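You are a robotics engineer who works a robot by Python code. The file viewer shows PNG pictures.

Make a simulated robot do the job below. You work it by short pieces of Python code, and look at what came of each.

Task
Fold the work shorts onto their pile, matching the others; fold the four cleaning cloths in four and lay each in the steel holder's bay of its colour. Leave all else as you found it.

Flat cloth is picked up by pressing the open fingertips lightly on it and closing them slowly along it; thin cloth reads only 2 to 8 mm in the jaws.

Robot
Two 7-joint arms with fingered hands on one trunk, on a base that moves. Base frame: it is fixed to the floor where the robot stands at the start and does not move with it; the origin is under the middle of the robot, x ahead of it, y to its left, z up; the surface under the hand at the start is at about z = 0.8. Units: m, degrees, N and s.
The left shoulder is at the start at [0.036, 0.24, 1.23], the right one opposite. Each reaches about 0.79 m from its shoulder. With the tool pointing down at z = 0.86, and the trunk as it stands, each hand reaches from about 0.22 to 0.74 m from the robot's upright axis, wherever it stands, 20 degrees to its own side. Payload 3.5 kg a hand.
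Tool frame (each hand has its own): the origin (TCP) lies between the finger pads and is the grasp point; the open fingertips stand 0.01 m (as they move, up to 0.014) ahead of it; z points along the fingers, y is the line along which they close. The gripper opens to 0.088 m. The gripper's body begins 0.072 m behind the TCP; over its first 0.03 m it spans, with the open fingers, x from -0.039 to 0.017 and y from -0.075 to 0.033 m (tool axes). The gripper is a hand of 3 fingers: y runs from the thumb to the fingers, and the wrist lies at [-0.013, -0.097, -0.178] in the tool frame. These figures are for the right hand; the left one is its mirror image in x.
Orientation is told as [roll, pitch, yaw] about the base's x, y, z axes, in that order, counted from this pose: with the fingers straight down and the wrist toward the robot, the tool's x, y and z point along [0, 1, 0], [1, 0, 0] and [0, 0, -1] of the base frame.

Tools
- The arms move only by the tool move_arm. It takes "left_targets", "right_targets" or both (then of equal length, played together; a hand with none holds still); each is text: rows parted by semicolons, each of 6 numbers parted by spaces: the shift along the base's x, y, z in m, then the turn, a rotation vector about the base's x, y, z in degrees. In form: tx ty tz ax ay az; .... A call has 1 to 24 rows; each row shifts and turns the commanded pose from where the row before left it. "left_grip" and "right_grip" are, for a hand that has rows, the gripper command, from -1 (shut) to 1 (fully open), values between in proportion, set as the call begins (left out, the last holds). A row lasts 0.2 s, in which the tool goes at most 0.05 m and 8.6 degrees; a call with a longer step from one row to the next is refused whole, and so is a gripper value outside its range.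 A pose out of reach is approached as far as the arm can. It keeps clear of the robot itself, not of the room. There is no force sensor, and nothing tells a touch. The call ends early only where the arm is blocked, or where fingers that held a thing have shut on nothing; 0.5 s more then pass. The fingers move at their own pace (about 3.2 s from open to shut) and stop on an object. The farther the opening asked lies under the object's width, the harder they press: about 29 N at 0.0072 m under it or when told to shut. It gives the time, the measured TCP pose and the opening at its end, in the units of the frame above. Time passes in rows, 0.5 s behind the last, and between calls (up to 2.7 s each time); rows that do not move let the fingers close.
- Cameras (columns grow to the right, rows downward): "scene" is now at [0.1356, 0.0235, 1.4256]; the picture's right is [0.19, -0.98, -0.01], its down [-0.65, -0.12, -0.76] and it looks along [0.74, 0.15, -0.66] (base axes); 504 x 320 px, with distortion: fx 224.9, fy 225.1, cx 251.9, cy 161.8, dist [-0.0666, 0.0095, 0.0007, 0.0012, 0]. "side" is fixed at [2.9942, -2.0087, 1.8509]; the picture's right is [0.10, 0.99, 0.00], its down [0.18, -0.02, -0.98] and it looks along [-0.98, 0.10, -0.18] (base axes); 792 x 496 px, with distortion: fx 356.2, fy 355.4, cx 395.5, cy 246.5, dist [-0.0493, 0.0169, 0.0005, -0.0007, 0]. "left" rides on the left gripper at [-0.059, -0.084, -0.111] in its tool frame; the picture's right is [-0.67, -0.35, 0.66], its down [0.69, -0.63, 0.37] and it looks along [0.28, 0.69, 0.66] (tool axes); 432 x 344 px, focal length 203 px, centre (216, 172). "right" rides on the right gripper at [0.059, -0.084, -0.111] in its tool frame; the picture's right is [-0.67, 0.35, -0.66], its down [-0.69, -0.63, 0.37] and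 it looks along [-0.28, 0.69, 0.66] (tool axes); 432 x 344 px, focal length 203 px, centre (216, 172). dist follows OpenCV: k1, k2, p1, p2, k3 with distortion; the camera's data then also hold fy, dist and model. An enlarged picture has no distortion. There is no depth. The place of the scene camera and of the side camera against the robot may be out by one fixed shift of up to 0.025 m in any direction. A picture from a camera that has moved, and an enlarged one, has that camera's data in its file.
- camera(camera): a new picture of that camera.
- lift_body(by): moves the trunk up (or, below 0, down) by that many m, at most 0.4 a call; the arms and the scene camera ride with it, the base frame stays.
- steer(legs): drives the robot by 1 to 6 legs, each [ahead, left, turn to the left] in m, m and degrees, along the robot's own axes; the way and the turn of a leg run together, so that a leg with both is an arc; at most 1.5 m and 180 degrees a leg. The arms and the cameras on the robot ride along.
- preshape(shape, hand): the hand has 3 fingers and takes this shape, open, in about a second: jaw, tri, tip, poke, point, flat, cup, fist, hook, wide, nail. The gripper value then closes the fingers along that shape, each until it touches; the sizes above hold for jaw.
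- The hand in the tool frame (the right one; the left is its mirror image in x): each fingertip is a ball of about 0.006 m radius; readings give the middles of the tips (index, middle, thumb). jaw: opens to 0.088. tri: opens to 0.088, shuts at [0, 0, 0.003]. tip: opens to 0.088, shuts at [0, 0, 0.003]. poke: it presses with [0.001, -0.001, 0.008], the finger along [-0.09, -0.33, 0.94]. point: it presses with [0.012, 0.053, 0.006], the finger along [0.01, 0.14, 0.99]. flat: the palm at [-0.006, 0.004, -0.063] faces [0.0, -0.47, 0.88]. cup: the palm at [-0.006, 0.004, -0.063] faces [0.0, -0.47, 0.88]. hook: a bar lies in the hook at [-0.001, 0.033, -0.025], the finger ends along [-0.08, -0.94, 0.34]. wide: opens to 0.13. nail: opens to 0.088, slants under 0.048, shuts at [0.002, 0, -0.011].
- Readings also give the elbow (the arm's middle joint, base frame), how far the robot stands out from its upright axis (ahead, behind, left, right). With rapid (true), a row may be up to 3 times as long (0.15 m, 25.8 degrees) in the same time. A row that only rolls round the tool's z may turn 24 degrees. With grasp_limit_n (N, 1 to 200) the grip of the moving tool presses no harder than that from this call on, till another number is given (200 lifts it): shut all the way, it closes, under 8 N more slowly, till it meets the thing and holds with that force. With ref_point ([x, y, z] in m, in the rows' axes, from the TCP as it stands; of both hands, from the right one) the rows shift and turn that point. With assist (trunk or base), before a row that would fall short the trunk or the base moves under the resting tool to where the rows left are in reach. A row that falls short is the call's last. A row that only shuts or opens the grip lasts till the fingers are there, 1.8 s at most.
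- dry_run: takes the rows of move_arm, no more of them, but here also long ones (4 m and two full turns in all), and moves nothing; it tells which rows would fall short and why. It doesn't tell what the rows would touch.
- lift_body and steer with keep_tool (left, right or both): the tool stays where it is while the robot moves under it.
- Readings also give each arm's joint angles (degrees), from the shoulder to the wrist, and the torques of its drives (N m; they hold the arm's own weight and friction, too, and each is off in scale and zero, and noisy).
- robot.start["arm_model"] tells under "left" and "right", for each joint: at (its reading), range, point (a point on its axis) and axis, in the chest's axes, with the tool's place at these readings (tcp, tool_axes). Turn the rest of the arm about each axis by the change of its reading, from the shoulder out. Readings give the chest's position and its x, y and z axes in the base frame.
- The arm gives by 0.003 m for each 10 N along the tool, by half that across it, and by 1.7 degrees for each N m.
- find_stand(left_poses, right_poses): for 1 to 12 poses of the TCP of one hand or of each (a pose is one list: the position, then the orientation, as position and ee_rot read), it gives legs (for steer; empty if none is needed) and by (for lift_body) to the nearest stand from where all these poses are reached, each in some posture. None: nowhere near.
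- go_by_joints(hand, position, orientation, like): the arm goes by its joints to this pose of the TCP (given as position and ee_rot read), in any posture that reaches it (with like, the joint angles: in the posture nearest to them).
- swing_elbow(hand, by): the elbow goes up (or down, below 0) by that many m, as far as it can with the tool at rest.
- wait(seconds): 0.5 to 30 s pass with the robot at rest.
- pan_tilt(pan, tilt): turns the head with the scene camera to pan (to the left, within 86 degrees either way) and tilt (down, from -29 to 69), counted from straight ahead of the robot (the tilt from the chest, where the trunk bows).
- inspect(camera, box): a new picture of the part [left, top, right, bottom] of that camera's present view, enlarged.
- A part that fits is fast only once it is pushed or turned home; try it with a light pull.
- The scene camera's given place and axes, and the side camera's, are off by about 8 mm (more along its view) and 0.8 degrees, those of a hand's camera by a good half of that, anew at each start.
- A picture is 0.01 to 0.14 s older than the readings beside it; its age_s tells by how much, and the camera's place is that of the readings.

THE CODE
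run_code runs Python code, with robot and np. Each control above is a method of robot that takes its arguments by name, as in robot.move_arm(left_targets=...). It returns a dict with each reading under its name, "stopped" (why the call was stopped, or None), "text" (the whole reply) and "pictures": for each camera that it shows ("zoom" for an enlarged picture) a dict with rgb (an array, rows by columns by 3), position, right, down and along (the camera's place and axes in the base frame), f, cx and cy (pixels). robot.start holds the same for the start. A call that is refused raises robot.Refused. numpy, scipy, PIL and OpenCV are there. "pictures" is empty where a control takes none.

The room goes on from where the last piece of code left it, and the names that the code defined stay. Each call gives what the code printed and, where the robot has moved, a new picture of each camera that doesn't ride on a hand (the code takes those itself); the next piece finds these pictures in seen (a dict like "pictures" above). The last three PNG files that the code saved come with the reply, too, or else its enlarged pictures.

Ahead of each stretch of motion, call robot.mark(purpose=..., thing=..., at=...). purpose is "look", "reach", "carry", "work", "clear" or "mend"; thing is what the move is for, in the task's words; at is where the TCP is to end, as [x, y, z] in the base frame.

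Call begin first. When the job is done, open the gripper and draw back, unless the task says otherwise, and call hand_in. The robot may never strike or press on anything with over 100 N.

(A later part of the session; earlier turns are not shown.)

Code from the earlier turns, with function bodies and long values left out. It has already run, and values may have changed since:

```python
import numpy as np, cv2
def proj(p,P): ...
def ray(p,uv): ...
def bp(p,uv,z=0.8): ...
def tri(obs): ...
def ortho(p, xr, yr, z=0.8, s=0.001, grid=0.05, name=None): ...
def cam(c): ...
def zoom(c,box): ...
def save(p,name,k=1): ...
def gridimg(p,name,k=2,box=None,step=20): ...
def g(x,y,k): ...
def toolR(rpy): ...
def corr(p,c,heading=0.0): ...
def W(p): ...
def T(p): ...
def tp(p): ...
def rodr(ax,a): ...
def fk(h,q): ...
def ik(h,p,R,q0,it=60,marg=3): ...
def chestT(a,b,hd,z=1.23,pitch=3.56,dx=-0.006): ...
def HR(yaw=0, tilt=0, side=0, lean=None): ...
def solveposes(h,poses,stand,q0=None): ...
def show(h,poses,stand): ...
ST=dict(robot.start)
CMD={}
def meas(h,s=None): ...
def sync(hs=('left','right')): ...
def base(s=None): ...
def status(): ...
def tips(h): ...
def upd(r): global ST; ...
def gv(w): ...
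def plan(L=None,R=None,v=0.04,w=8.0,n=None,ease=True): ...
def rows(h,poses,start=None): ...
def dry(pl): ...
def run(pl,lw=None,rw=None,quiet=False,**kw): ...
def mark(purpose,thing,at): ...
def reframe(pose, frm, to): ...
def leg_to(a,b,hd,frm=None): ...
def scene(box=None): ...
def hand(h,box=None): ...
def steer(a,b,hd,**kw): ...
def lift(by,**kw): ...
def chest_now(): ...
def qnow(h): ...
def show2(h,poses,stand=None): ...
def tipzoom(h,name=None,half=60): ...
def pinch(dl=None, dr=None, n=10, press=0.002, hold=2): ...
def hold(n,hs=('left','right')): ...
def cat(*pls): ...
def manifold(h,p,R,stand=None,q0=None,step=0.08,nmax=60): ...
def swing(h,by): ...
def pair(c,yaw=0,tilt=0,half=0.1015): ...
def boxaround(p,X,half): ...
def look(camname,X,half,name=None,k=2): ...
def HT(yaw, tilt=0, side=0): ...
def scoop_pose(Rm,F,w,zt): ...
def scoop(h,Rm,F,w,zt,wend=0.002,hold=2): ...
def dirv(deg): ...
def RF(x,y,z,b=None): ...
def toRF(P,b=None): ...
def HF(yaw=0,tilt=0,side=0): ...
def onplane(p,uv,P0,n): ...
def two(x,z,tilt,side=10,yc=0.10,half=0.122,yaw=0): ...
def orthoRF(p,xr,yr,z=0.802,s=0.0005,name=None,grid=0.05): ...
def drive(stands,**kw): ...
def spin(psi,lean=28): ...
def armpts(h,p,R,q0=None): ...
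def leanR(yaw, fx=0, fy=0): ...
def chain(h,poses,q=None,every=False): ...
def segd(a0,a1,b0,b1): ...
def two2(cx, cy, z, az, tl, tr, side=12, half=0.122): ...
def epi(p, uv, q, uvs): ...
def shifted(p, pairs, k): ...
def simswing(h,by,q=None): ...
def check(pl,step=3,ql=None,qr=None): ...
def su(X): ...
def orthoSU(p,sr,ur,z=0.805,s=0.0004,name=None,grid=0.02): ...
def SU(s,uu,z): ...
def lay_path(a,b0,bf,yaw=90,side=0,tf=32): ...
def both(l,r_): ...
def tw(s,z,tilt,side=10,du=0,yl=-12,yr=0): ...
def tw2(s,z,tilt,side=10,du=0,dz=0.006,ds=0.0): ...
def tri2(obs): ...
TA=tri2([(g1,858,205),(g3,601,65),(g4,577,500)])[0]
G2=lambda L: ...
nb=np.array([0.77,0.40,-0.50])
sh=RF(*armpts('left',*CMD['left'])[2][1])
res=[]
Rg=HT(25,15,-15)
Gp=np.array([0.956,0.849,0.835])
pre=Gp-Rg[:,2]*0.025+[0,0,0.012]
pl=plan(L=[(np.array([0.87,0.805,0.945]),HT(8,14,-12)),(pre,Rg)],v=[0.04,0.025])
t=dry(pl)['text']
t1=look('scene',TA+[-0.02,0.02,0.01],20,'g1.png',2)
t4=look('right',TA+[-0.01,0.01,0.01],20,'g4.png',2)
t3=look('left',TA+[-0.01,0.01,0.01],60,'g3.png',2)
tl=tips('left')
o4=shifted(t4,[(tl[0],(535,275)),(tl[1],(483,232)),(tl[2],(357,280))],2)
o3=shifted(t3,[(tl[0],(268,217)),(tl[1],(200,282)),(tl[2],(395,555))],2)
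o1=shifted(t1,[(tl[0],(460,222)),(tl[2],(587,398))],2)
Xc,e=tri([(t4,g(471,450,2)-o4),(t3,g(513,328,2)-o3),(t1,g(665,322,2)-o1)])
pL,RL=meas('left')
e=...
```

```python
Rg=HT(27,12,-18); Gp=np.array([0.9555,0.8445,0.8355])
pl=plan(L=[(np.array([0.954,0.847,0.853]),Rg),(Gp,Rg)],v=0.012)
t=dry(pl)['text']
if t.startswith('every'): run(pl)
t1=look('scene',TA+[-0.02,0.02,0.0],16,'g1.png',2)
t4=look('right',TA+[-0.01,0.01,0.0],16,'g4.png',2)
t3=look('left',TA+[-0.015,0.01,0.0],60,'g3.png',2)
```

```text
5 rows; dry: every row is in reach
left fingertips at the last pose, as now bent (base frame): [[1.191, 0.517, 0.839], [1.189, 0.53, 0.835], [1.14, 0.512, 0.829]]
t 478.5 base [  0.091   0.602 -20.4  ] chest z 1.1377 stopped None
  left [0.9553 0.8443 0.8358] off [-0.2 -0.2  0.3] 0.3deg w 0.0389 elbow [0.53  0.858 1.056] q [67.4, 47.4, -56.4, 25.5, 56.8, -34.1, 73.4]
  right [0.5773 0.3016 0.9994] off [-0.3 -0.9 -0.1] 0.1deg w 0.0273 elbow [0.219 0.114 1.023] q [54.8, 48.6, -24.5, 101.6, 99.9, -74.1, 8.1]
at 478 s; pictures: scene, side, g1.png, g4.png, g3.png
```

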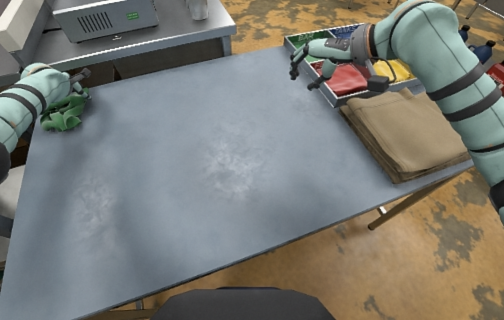

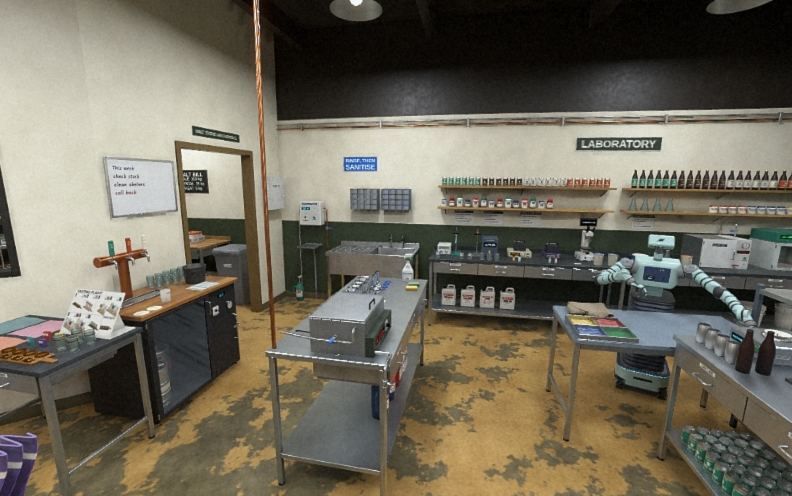

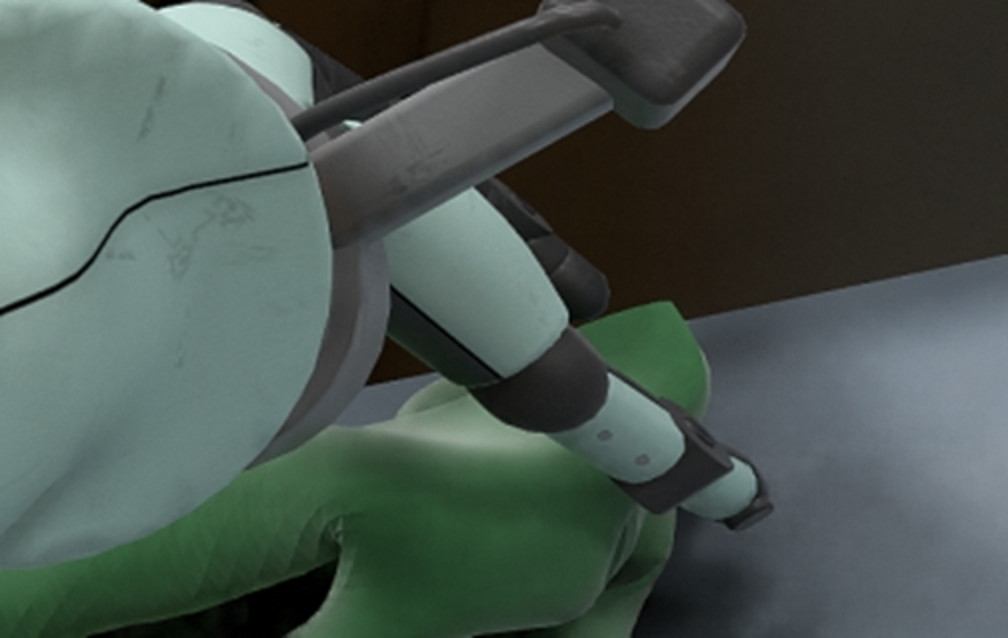

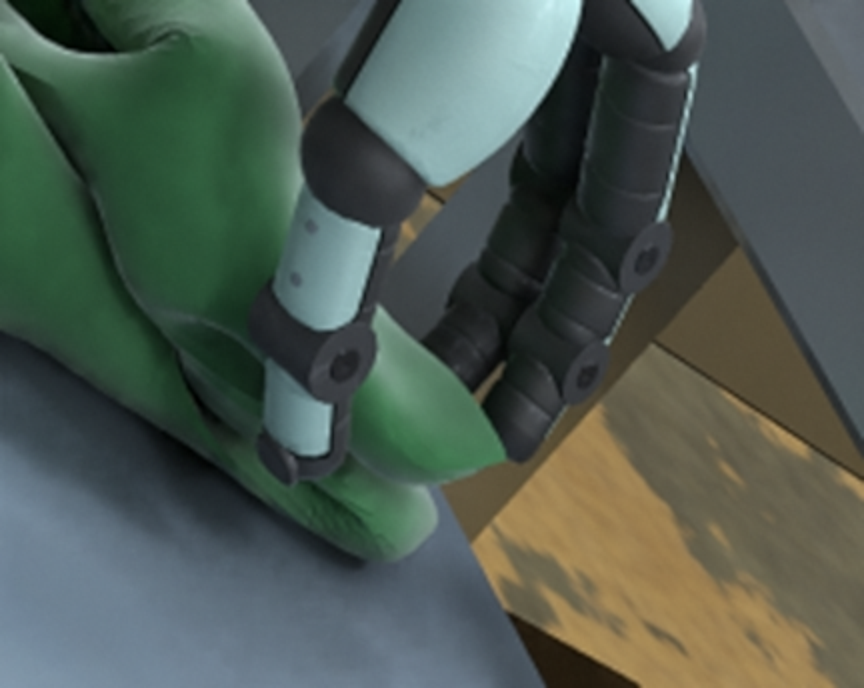

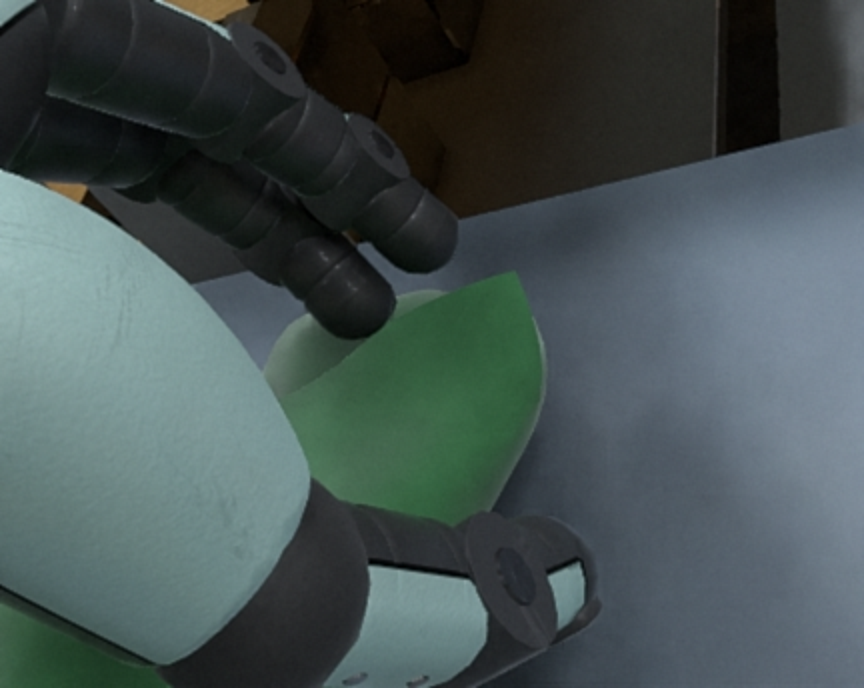

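```python
run(hold(9,('left',)),lw=0)
print(ST['left_fingertips'])
t4=look('right',TA+[-0.01,0.01,0.0],16,'g4.png',2)
t3=look('left',TA+[-0.015,0.01,0.0],60,'g3.png',2)
```

```text
t 482.2 base [  0.091   0.602 -20.4  ] chest z 1.1377 stopped None
  left [0.9554 0.8442 0.8357] off [-0.1 -0.3  0.2] 0.3deg w 0.0 elbow [0.529 0.859 1.056] q [67.3, 47.4, -56.3, 25.5, 56.9, -34.0, 73.3]
  right [0.5775 0.3014 0.9993] off [-0.2 -1.1 -0.2] 0.1deg w 0.0273 elbow [0.219 0.114 1.023] q [54.8, 48.6, -24.5, 101.5, 99.9, -74.1, 8.0]
[[-0.0064, 0.0033, 0.0039], [0.0091, 0.0023, 0.0038], [0.0002, -0.0091, 0.0024]]
at 482 s; pictures: scene, side, g4.png, g3.png
```

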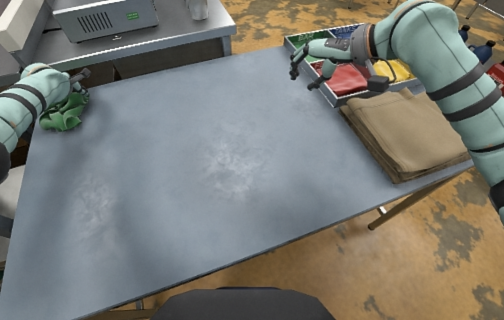

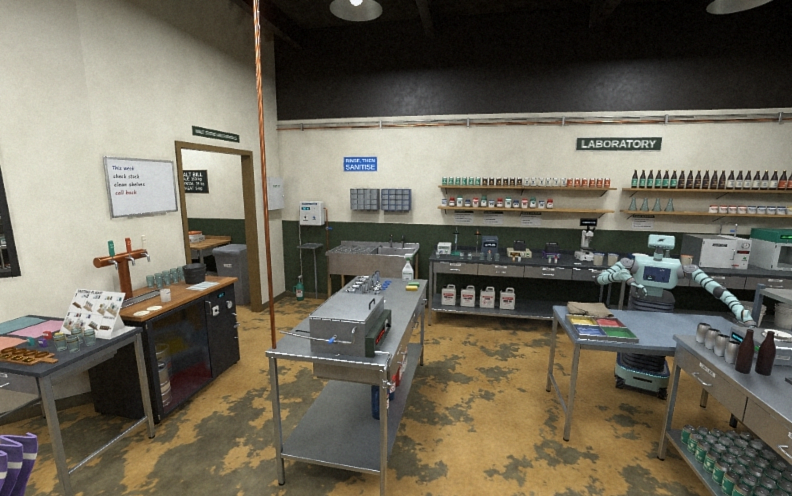

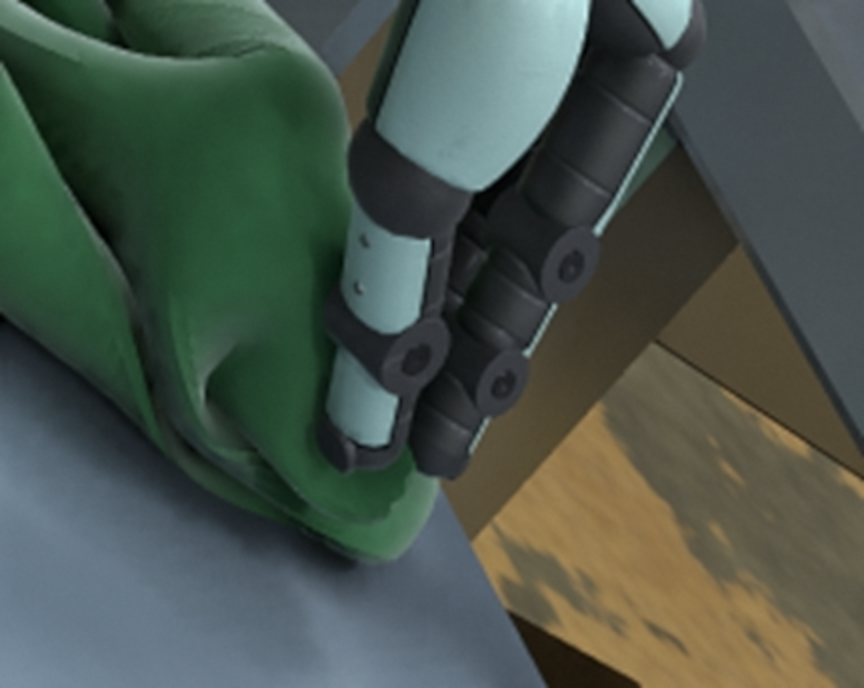

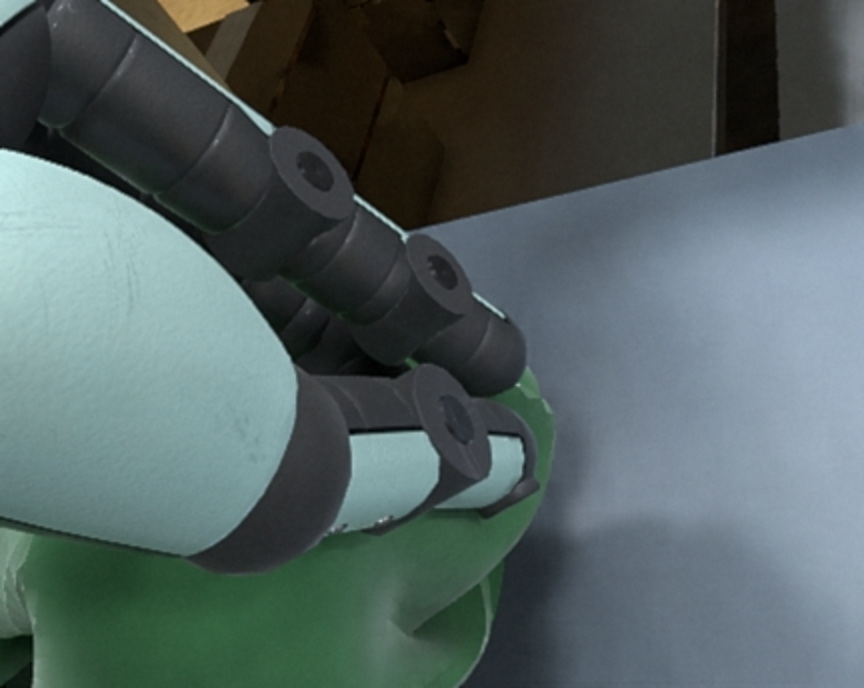

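```python
pL,RL=meas('left')
t4=look('right',pL,9,'g4.png',2)
t3=look('left',pL-RL[:,2]*0.004,30,'g3.png',2)
t1=look('scene',pL,9,'g1.png',2)
```

```text
at 482 s; pictures: g4.png, g3.png, g1.png
```

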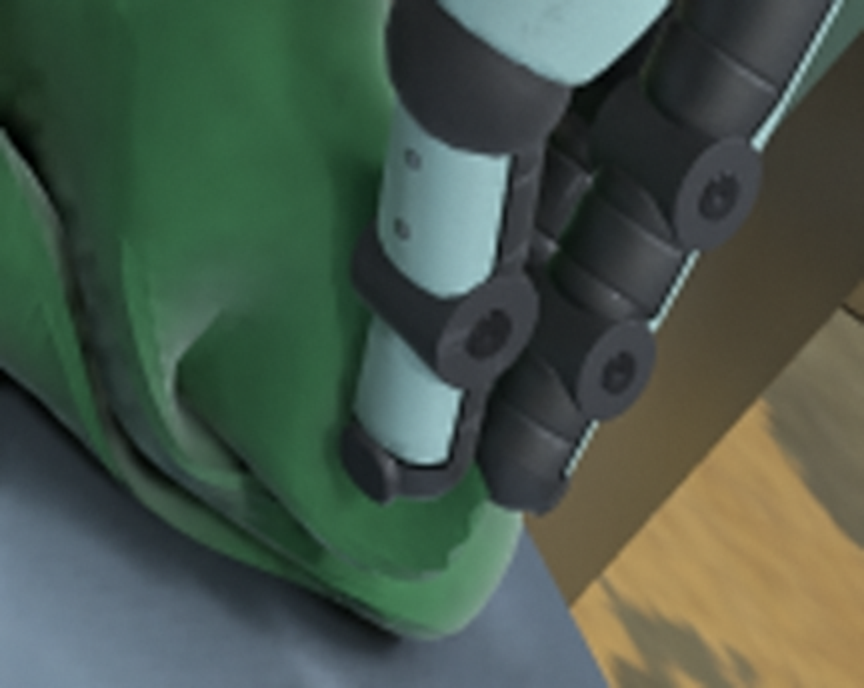

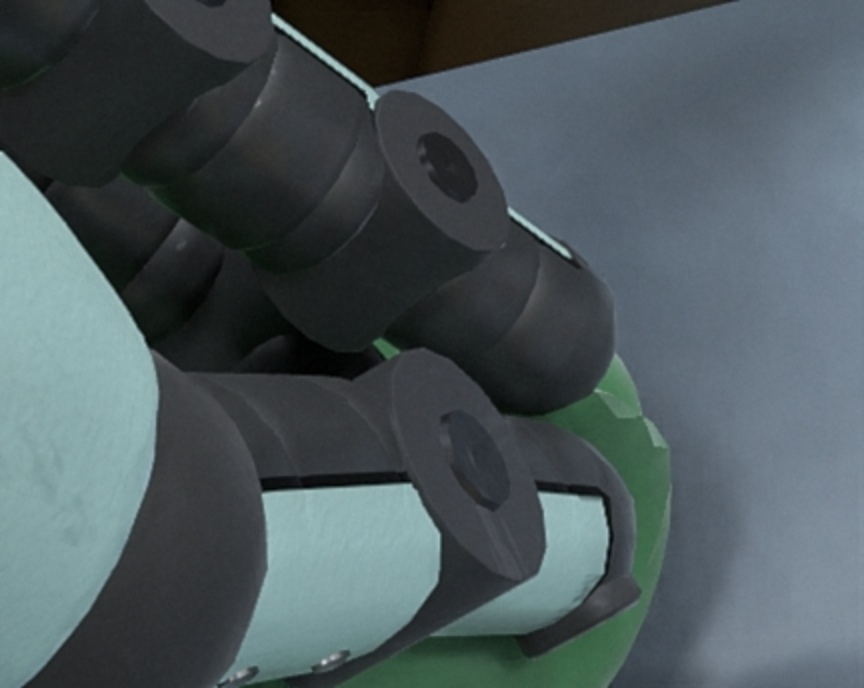

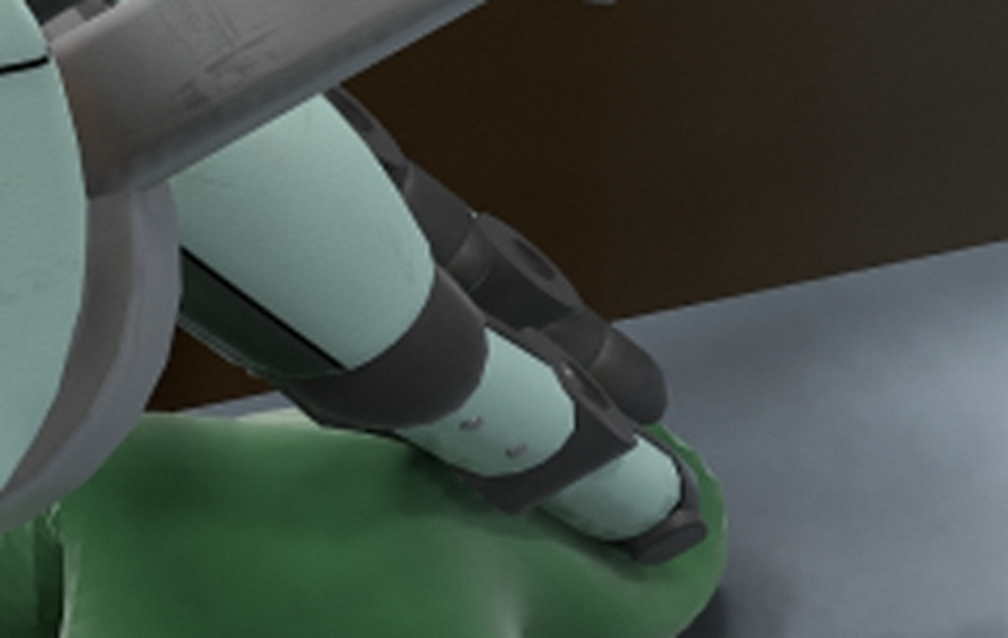

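```python
p0,R0=CMD['left']
mark('carry','green cleaning cloth',p0+[-0.004,0,0.025])
run(plan(L=[(p0+[-0.004,0,0.025],R0)],v=0.009))
t1=look('scene',TA+[-0.02,0.02,0.0],16,'g1.png',2)
t4=look('right',TA+[-0.01,0.01,0.0],16,'g4.png',2)
t3=look('left',TA+[-0.005,0.01,0.0],60,'g3.png',2)
```

```text
t 483.9 base [  0.091   0.602 -20.3  ] chest z 1.1377 stopped None
  left [0.9511 0.8448 0.8606] off [-0.4  0.3  0.1] 0.1deg w 0.0 elbow [0.524 0.888 1.066] q [66.0, 53.2, -55.2, 36.8, 55.7, -40.8, 80.2]
  right [0.5775 0.3015 0.9993] off [-0.2 -1.  -0.2] 0.1deg w 0.0273 elbow [0.219 0.114 1.023] q [54.8, 48.6, -24.5, 101.5, 99.9, -74.1, 8.0]
at 484 s; pictures: scene, side, g1.png, g4.png, g3.png
```

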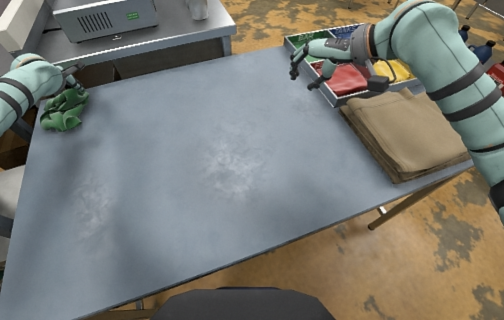

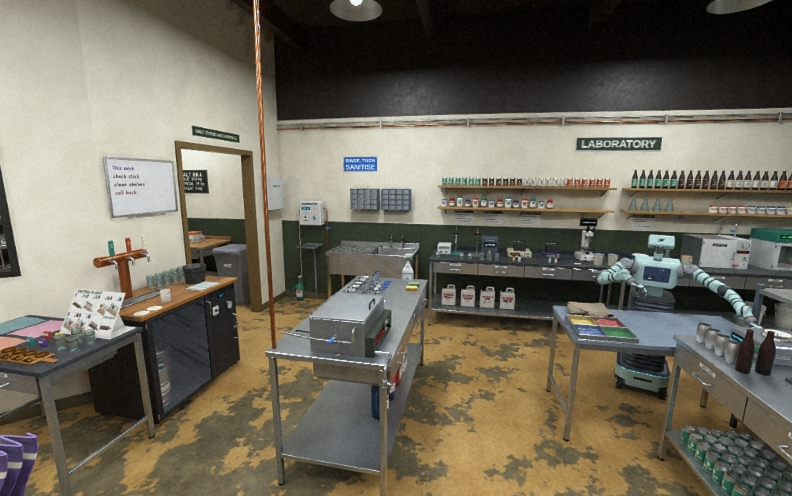

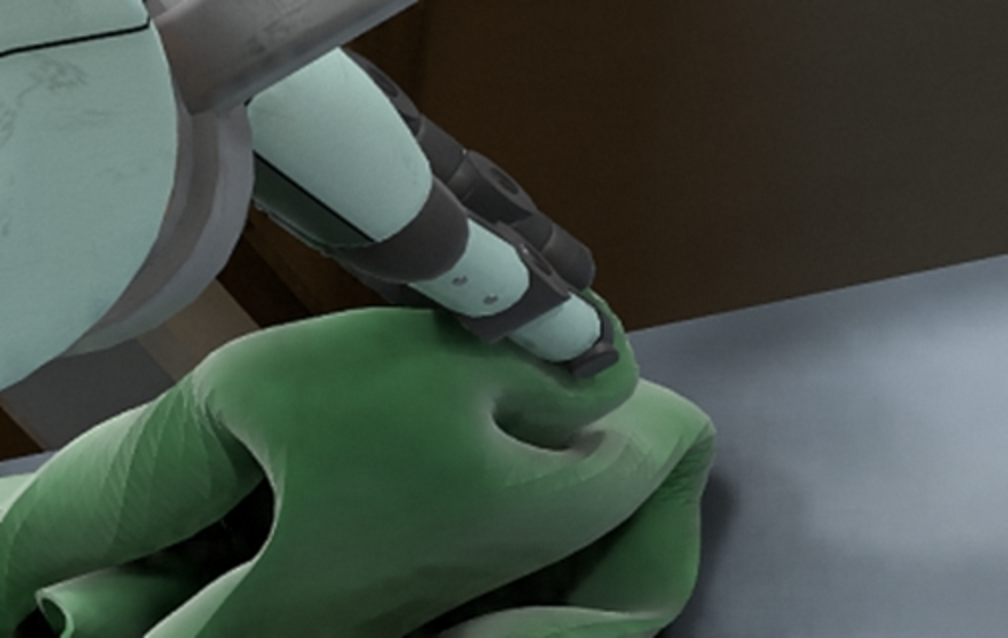

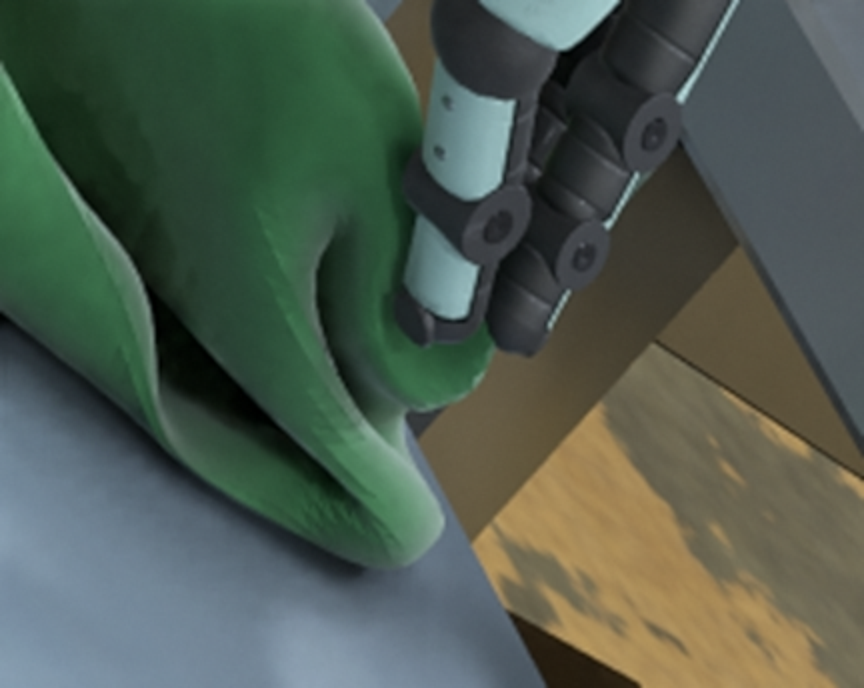

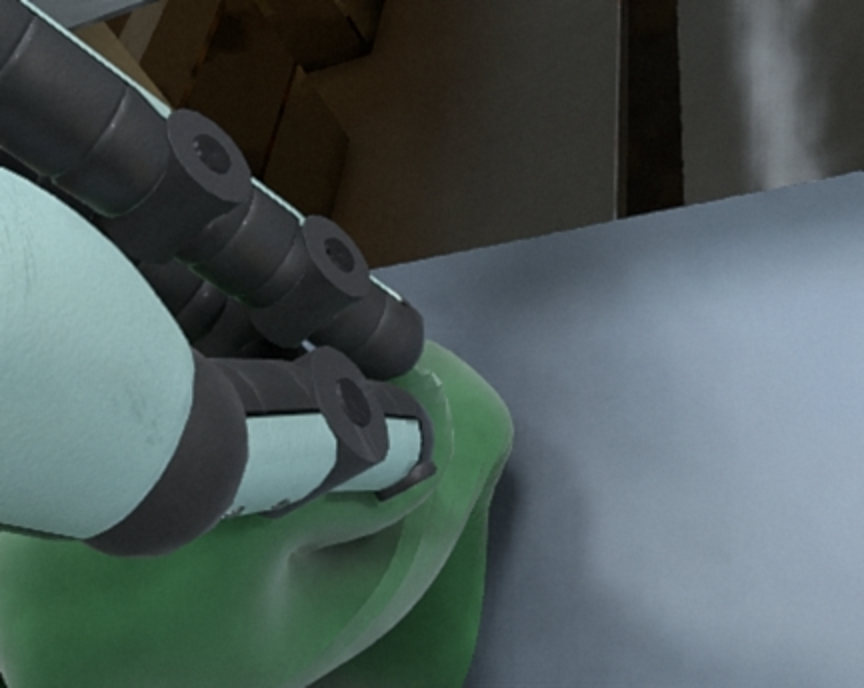

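```python
c,Rc=chest_now()
Lw=[(np.array([0.925,0.825,0.92]),HT(22,11,-15)),(np.array([0.85,0.75,1.02]),HT(10,8,-10)),(np.array([0.73,0.62,1.14]),HT(-8,6,-5)),(RF(0.54,0.10,1.21),HF(0,5,0))]
pl=plan(L=Lw,v=[0.014,0.02,0.024,0.024]); check(pl,5); t=dry(pl)['text']
mark('carry','green cleaning cloth',Lw[-1][0])
if t.startswith('every'): run(pl)
pL=meas('left')[0]
zs=look('scene',pL-[0,0,0.17],110,'zs.png',2)
a4=look('side',pL-[0,0,0.17],30,'a4.png',1.5 if False else 2)
r_=hand('right'); l=hand('left'); both(l,r_)
```

```text
0 d 0.670 arms 0.58 L 0.000 [ 66.  53. -55.  37.  57. -41.  79.] [0.31 0.42 1.07] R 0.000 [ 55.  48. -25. 101. 100. -74.   8.] [ 0.29 -0.41  1.02]
5 d 0.626 arms 0.58 L 0.000 [ 66.  64. -54.  59.  62. -56.  83.] [0.28 0.46 1.1 ] R 0.000 [ 55.  48. -25. 101. 100. -74.   8.] [ 0.29 -0.41  1.02]
10 d 0.552 arms 0.54 L 0.000 [ 70.  71. -52.  78.  72. -71.  86.] [0.27 0.47 1.13] R 0.000 [ 55.  48. -25. 101. 100. -74.   8.] [ 0.29 -0.41  1.02]
15 d 0.470 arms 0.49 L 0.000 [ 78.  74. -52.  91.  84. -87.  89.] [0.27 0.47 1.17] R 0.000 [ 55.  48. -25. 101. 100. -74.   8.] [ 0.29 -0.41  1.02]
20 d 0.388 arms 0.41 L 0.000 [  90.   70.  -52.   99.   96. -102.   95.] [0.29 0.45 1.2 ] R 0.000 [ 55.  48. -25. 101. 100. -74.   8.] [ 0.29 -0.41  1.02]
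25 d 0.324 arms 0.34 L 0.000 [ 104.   61.  -56.  100.  108. -114.  102.] [0.32 0.4  1.24] R 0.000 [ 55.  48. -25. 101. 100. -74.   8.] [ 0.29 -0.41  1.02]
28 d 0.300 arms 0.31 L 0.000 [ 111.   54.  -58.   97.  113. -117.  104.] [0.33 0.36 1.27] R 0.000 [ 55.  48. -25. 101. 100. -74.   8.] [ 0.29 -0.41  1.02]
29 rows; dry: every row is in reach
left fingertips at the last pose, as now bent (base frame): [[0.754, 0.288, 1.206], [0.763, 0.301, 1.206], [0.749, 0.301, 1.206]]
t 492.1 base [  0.091   0.602 -20.4  ] chest z 1.1369 stopped None
  left [0.6318 0.5084 1.21  ] off [-0.3 -0.4  0. ] 0.1deg w 0.0 elbow [0.521 0.829 1.276] q [113.2, 55.4, -60.7, 97.7, 113.5, -115.1, 103.8]
  right [0.5771 0.3006 0.9991] off [-0.5 -2.  -0.4] 0.1deg w 0.0273 elbow [0.22  0.114 1.023] q [54.9, 48.7, -24.5, 101.5, 100.0, -74.2, 8.1]
at 494 s; pictures: scene, side, zs.png, a4.png, m.png
```

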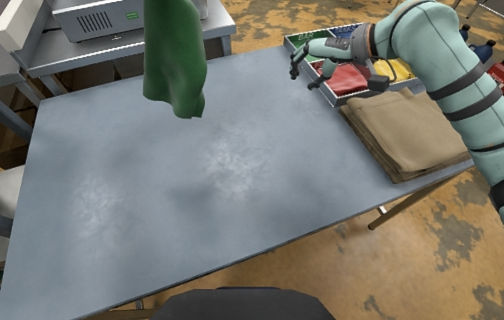

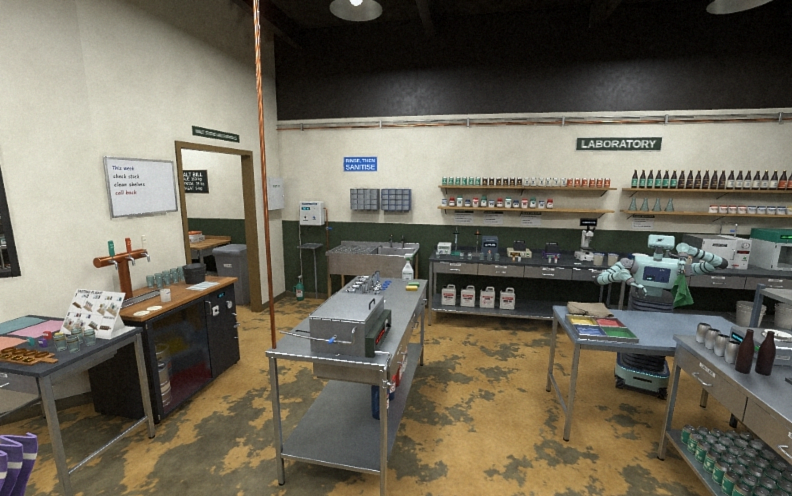

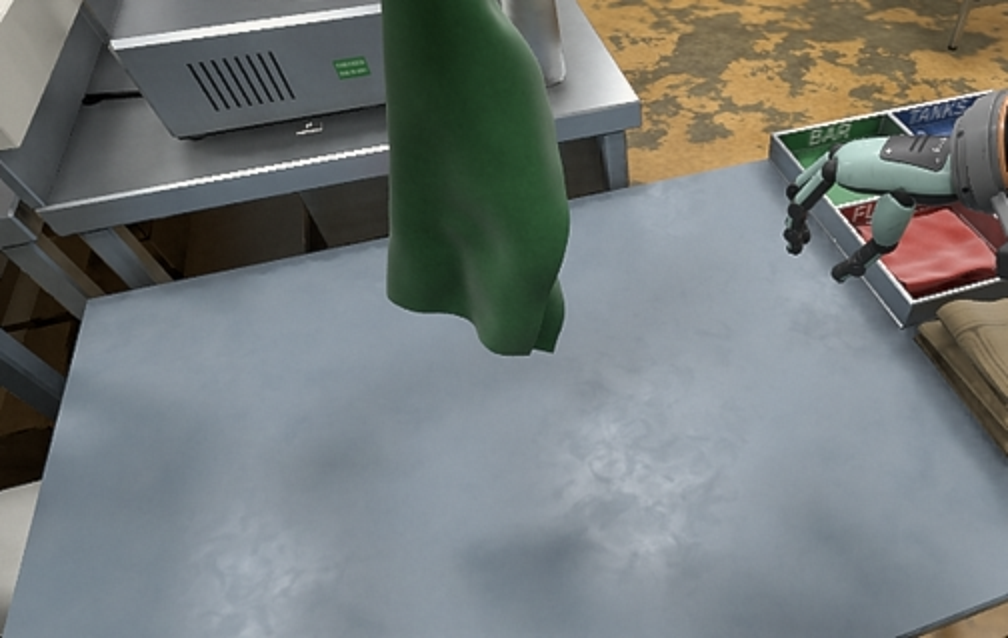

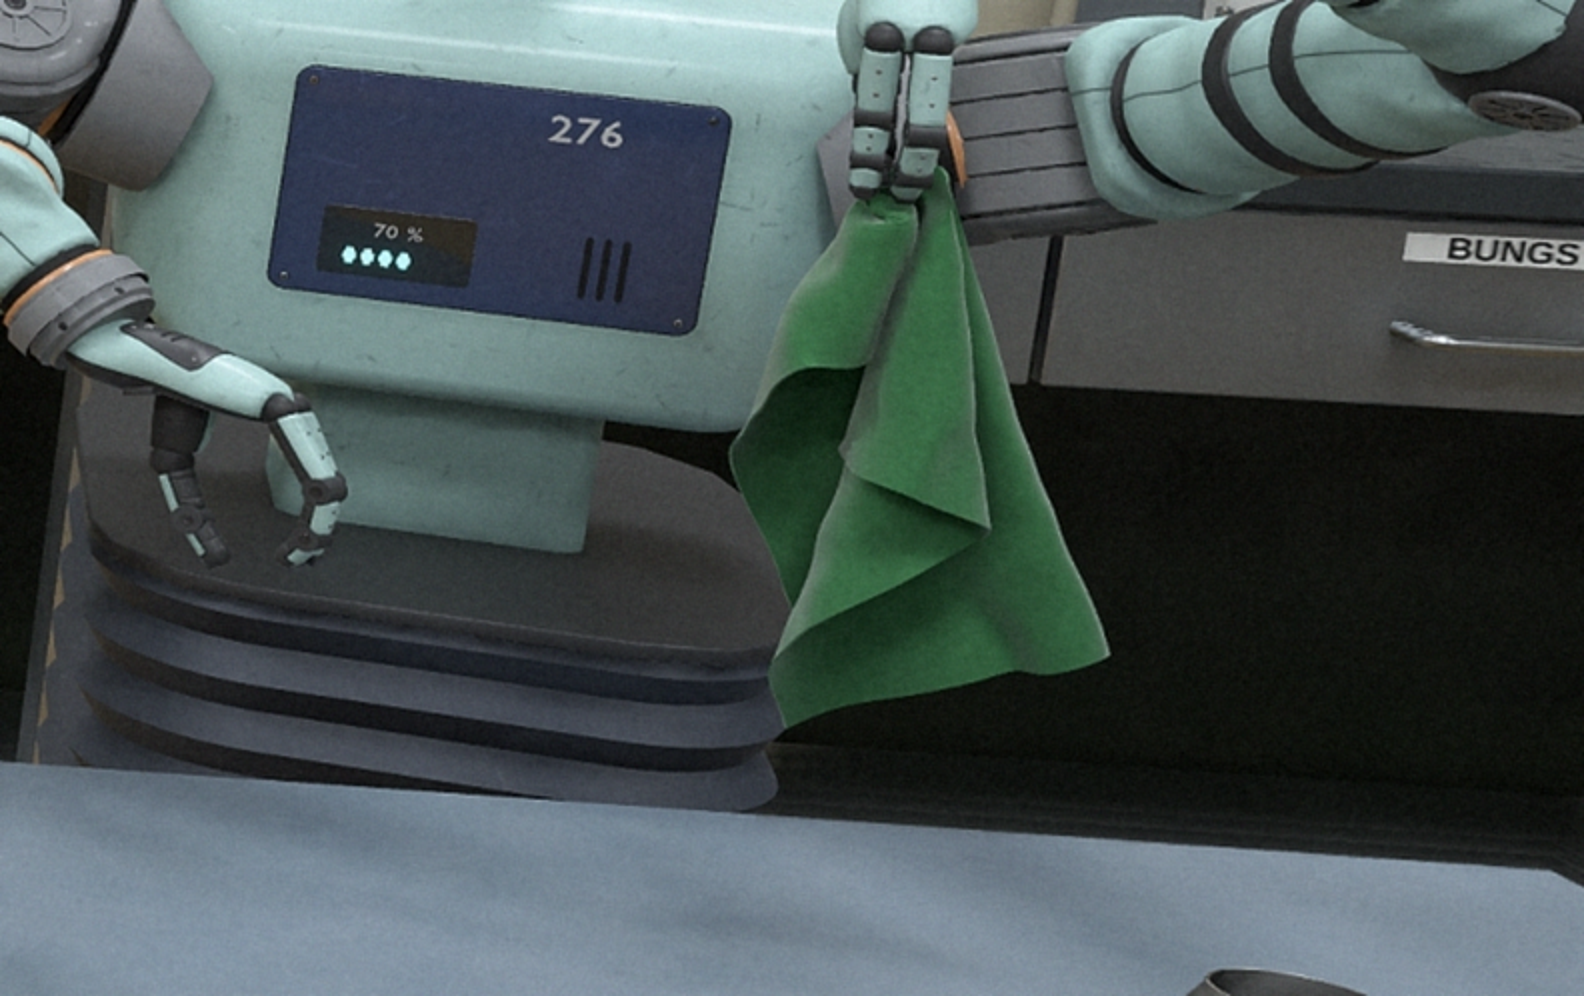

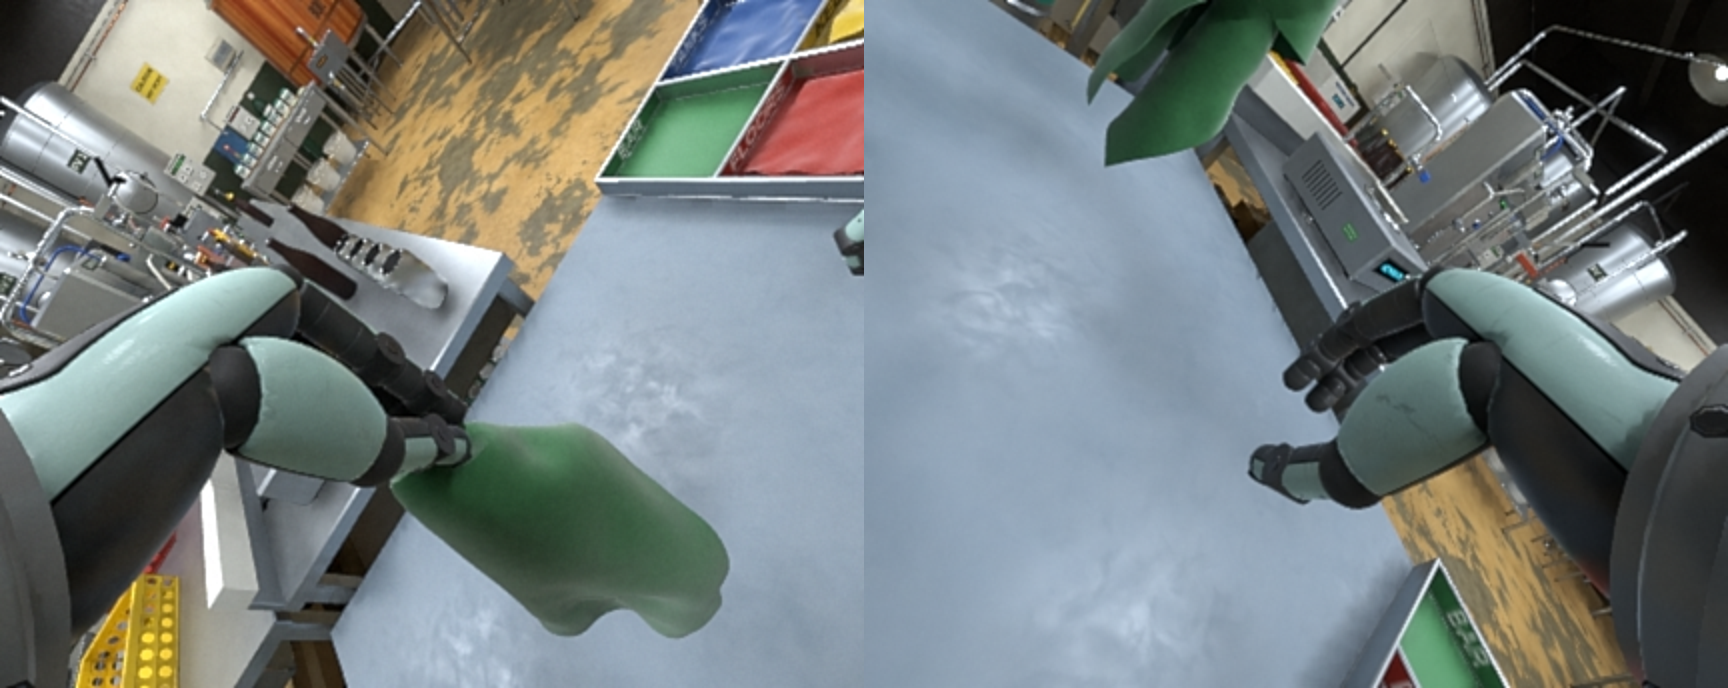

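```python
a4=look('side',pL-[0,0,0.14],26,'a4.png',2)
zr=hand('right',[70,0,270,159]); save(zr,'zr.png',2)
zs=look('scene',pL-[0,0,0.2],62,'zs.png',2)
print(((proj(a4,tips('left')[0])+0.5)*2).round(),((proj(a4,tips('left')[1])+0.5)*2).round(),((proj(a4,tips('right')[2])+0.5)*2).round())
```

```text
[832. 173.] [877. 177.] [ 87. 606.]
at 494 s; pictures: a4.png, zr.png, zs.png
```

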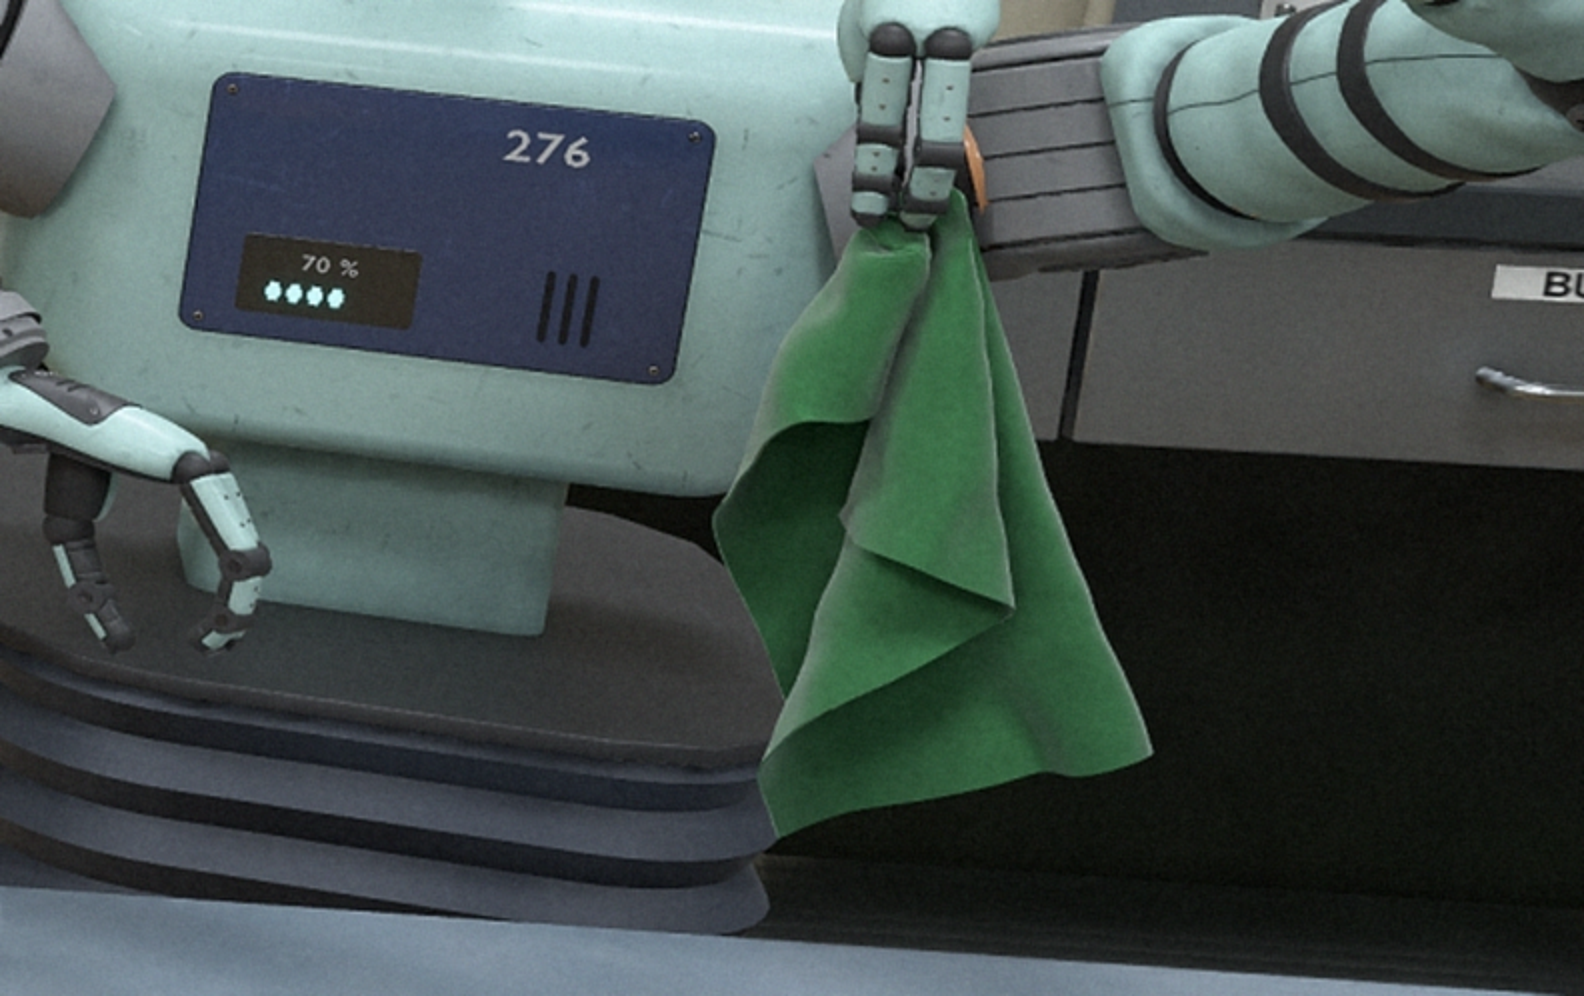

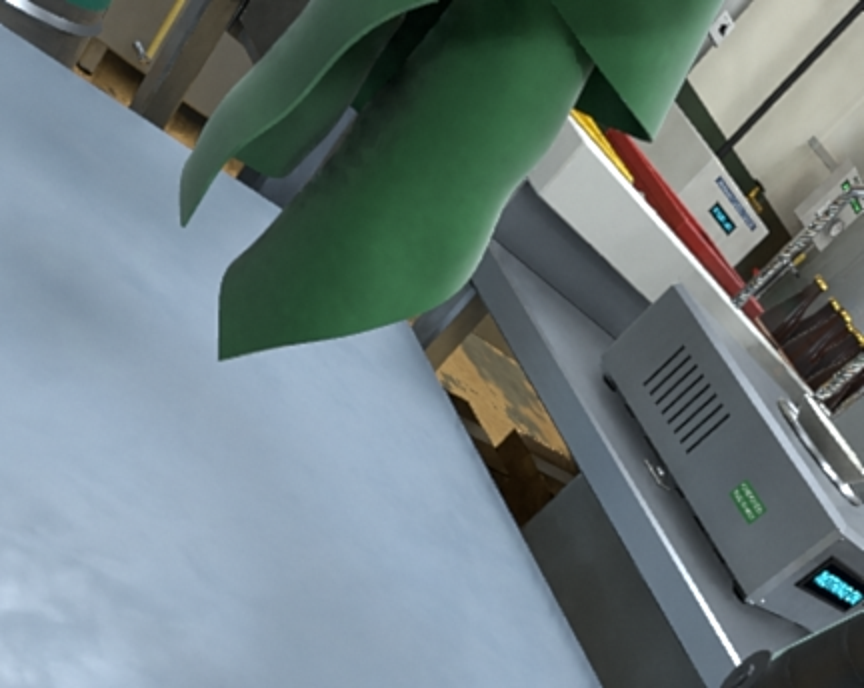

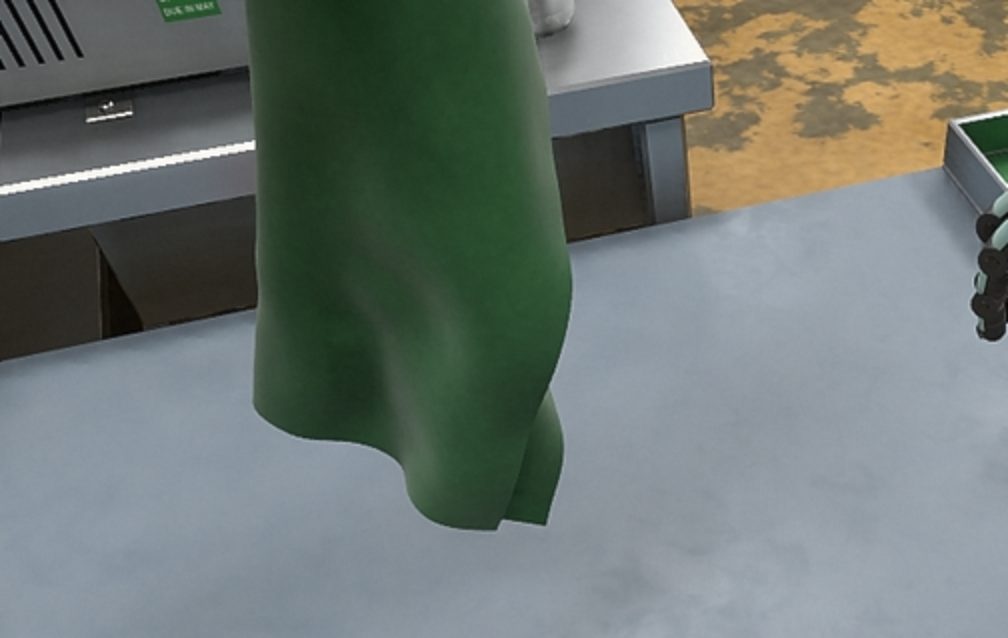

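```python
tl=tips('left'); tr=tips('right')
oa=shifted(a4,[(tl[0],(873,208)),(tl[1],(918,212))],2)
A_,e=tri([(zs,g(497,529,2)),(zr,g(184,226,2))]); print('A',toRF(A_).round(3),e)
B_,e=tri([(zs,g(546,525,2)),(zr,g(220,359,2))]); print('B',toRF(B_).round(3),e)
B2,e=tri([(a4,g(779,838,2)-oa),(zr,g(220,359,2))]); print('B side',toRF(B2).round(3),e)
print('A in side',((proj(a4,A_)+oa+0.5)*2).round())
# A edges
for px in [(510,485),(522,450),(540,400),(560,340)]:
    X,e=epi(zs,g(*px,2),zr,G2([(184,226),(215,175),(270,122),(305,98),(345,50),(400,15),(435,3)])); print('A side edge',toRF(X).round(3),round(e,1))
for px in [(465,529),(430,518),(410,495)]:
    X,e=epi(zs,g(*px,2),zr,G2([(184,226),(180,190),(186,160),(205,125),(235,85)])); print('A bottom edge',toRF(X).round(3),round(e,1))
for px in [(553,490),(562,450)]:
    X,e=epi(zs,g(*px,2),zr,G2([(220,359),(300,342),(410,320),(460,290),(490,240)])); print('B side edge',toRF(X).round(3),round(e,1))
for px in [(525,522),(505,519)]:
    X,e=epi(zs,g(*px,2),zr,G2([(220,359),(219,320),(222,275),(245,245)])); print('B bottom edge',toRF(X).round(3),round(e,1))
print('R',toRF(meas('right')[0]),'L',toRF(meas('left')[0]))
```

```text
A [0.493 0.118 0.955] [array([-1.2, -5.3]), array([-8.2,  0.9])]
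B [0.517 0.104 0.932] [array([-1.1, -5. ]), array([-7.6,  1.2])]
B side [0.519 0.099 0.937] [array([ 1.3, -1.5]), array([-0.7,  2.3])]
A in side [838. 783.]
A side edge [0.19  0.001 1.276] nan
A side edge [0.191 0.    1.276] nan
A side edge [ 0.192 -0.     1.277] nan
A side edge [ 0.193 -0.001  1.278] nan
A bottom edge [0.189 0.002 1.275] nan
A bottom edge [0.189 0.003 1.276] nan
A bottom edge [0.189 0.003 1.276] nan
B side edge [ 0.19  -0.001  1.275] nan
B side edge [ 0.191 -0.001  1.276] nan
B bottom edge [0.189 0.    1.275] nan
B bottom edge [0.189 0.001 1.275] nan
R [ 0.561  -0.1134  0.9991] L [0.5397 0.1004 1.21  ]
at 494 s; pictures: none, as the robot has not moved
```

```python
def epi(p,uv,q,uvs):
    d=ray(p,uv); ts=np.linspace(0.03,1.0,2000); P=p['position']+np.outer(ts,d)
    U=np.nan_to_num(proj(q,P),nan=1e6); S=np.concatenate([np.linspace(a,b,60) for a,b in zip(uvs[:-1],uvs[1:])])
    D=np.linalg.norm(U[:,None]-S[None],axis=2); i=D.min(1).argmin(); return P[i],D.min()
os_=shifted(zs,[(B2,(546,525))],2); print(os_)
A_,e=tri([(zs,g(497,529,2)-os_),(zr,g(184,226,2))]); print('A',toRF(A_).round(3),e)
for px in [(510,485),(522,450),(540,400),(560,340)]:
    X,e=epi(zs,g(*px,2)-os_,zr,G2([(184,226),(215,175),(270,122),(305,98),(345,50),(400,15),(435,3)])); print('A side edge',toRF(X).round(3),round(e,1))
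for px in [(465,529),(430,518),(410,495)]:
    X,e=epi(zs,g(*px,2)-os_,zr,G2([(184,226),(180,190),(186,160),(205,125),(235,85)])); print('A bottom edge',toRF(X).round(3),round(e,1))
for px in [(553,490),(562,450)]:
    X,e=epi(zs,g(*px,2)-os_,zr,G2([(220,359),(300,342),(410,320),(460,290),(490,240)])); print('B side edge',toRF(X).round(3),round(e,1))
for px in [(525,522),(505,519)]:
    X,e=epi(zs,g(*px,2)-os_,zr,G2([(220,359),(219,320),(222,275),(245,245)])); print('B bottom edge',toRF(X).round(3),round(e,1))
for px in [(260,350),(330,335),(410,320),(470,275),(520,185)]:
    X,e=epi(zr,g(*px,2),a4,[x-oa for x in G2([(779,838),(765,800),(757,775),(775,745),(830,715),(900,680),(1013,608)])]); print('B side edge (side cam)',toRF(X).round(3),round(e,1))
for px in [(219,320),(222,275)]:
    X,e=epi(zr,g(*px,2),a4,[x-oa for x in G2([(779,838),(850,813),(950,795),(1040,772)])]); print('B bottom edge (side cam)',toRF(X).round(3),round(e,1))
```

```text
[-3.836  10.2466]
A [0.494 0.113 0.96 ] [array([-0.2, -0.8]), array([-1.1,  0.1])]
A side edge [0.493 0.102 0.986] 0.1
A side edge [0.495 0.094 1.003] 0.3
A side edge [0.497 0.083 1.025] 0.1
A side edge [0.501 0.072 1.048] 0.4
A bottom edge [0.494 0.126 0.96 ] 0.1
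A bottom edge [0.49  0.138 0.97 ] 0.3
A bottom edge [0.491 0.143 0.982] 0.3
B side edge [0.525 0.094 0.952] 0.3
B side edge [0.533 0.088 0.968] 0.1
B bottom edge [0.516 0.107 0.941] 0.1
B bottom edge [0.514 0.115 0.946] 0.1
B side edge (side cam) [0.523 0.091 0.952] 0.1
B side edge (side cam) [0.535 0.088 0.971] 0.0
B side edge (side cam) [0.551 0.093 0.988] 0.1
B side edge (side cam) [0.562 0.108 1.007] 0.2
B side edge (side cam) [0.565 0.132 1.032] 0.2
B bottom edge (side cam) [0.515 0.112 0.943] 0.2
B bottom edge (side cam) [0.511 0.125 0.95 ] 0.2
at 494 s; pictures: none, as the robot has not moved
```

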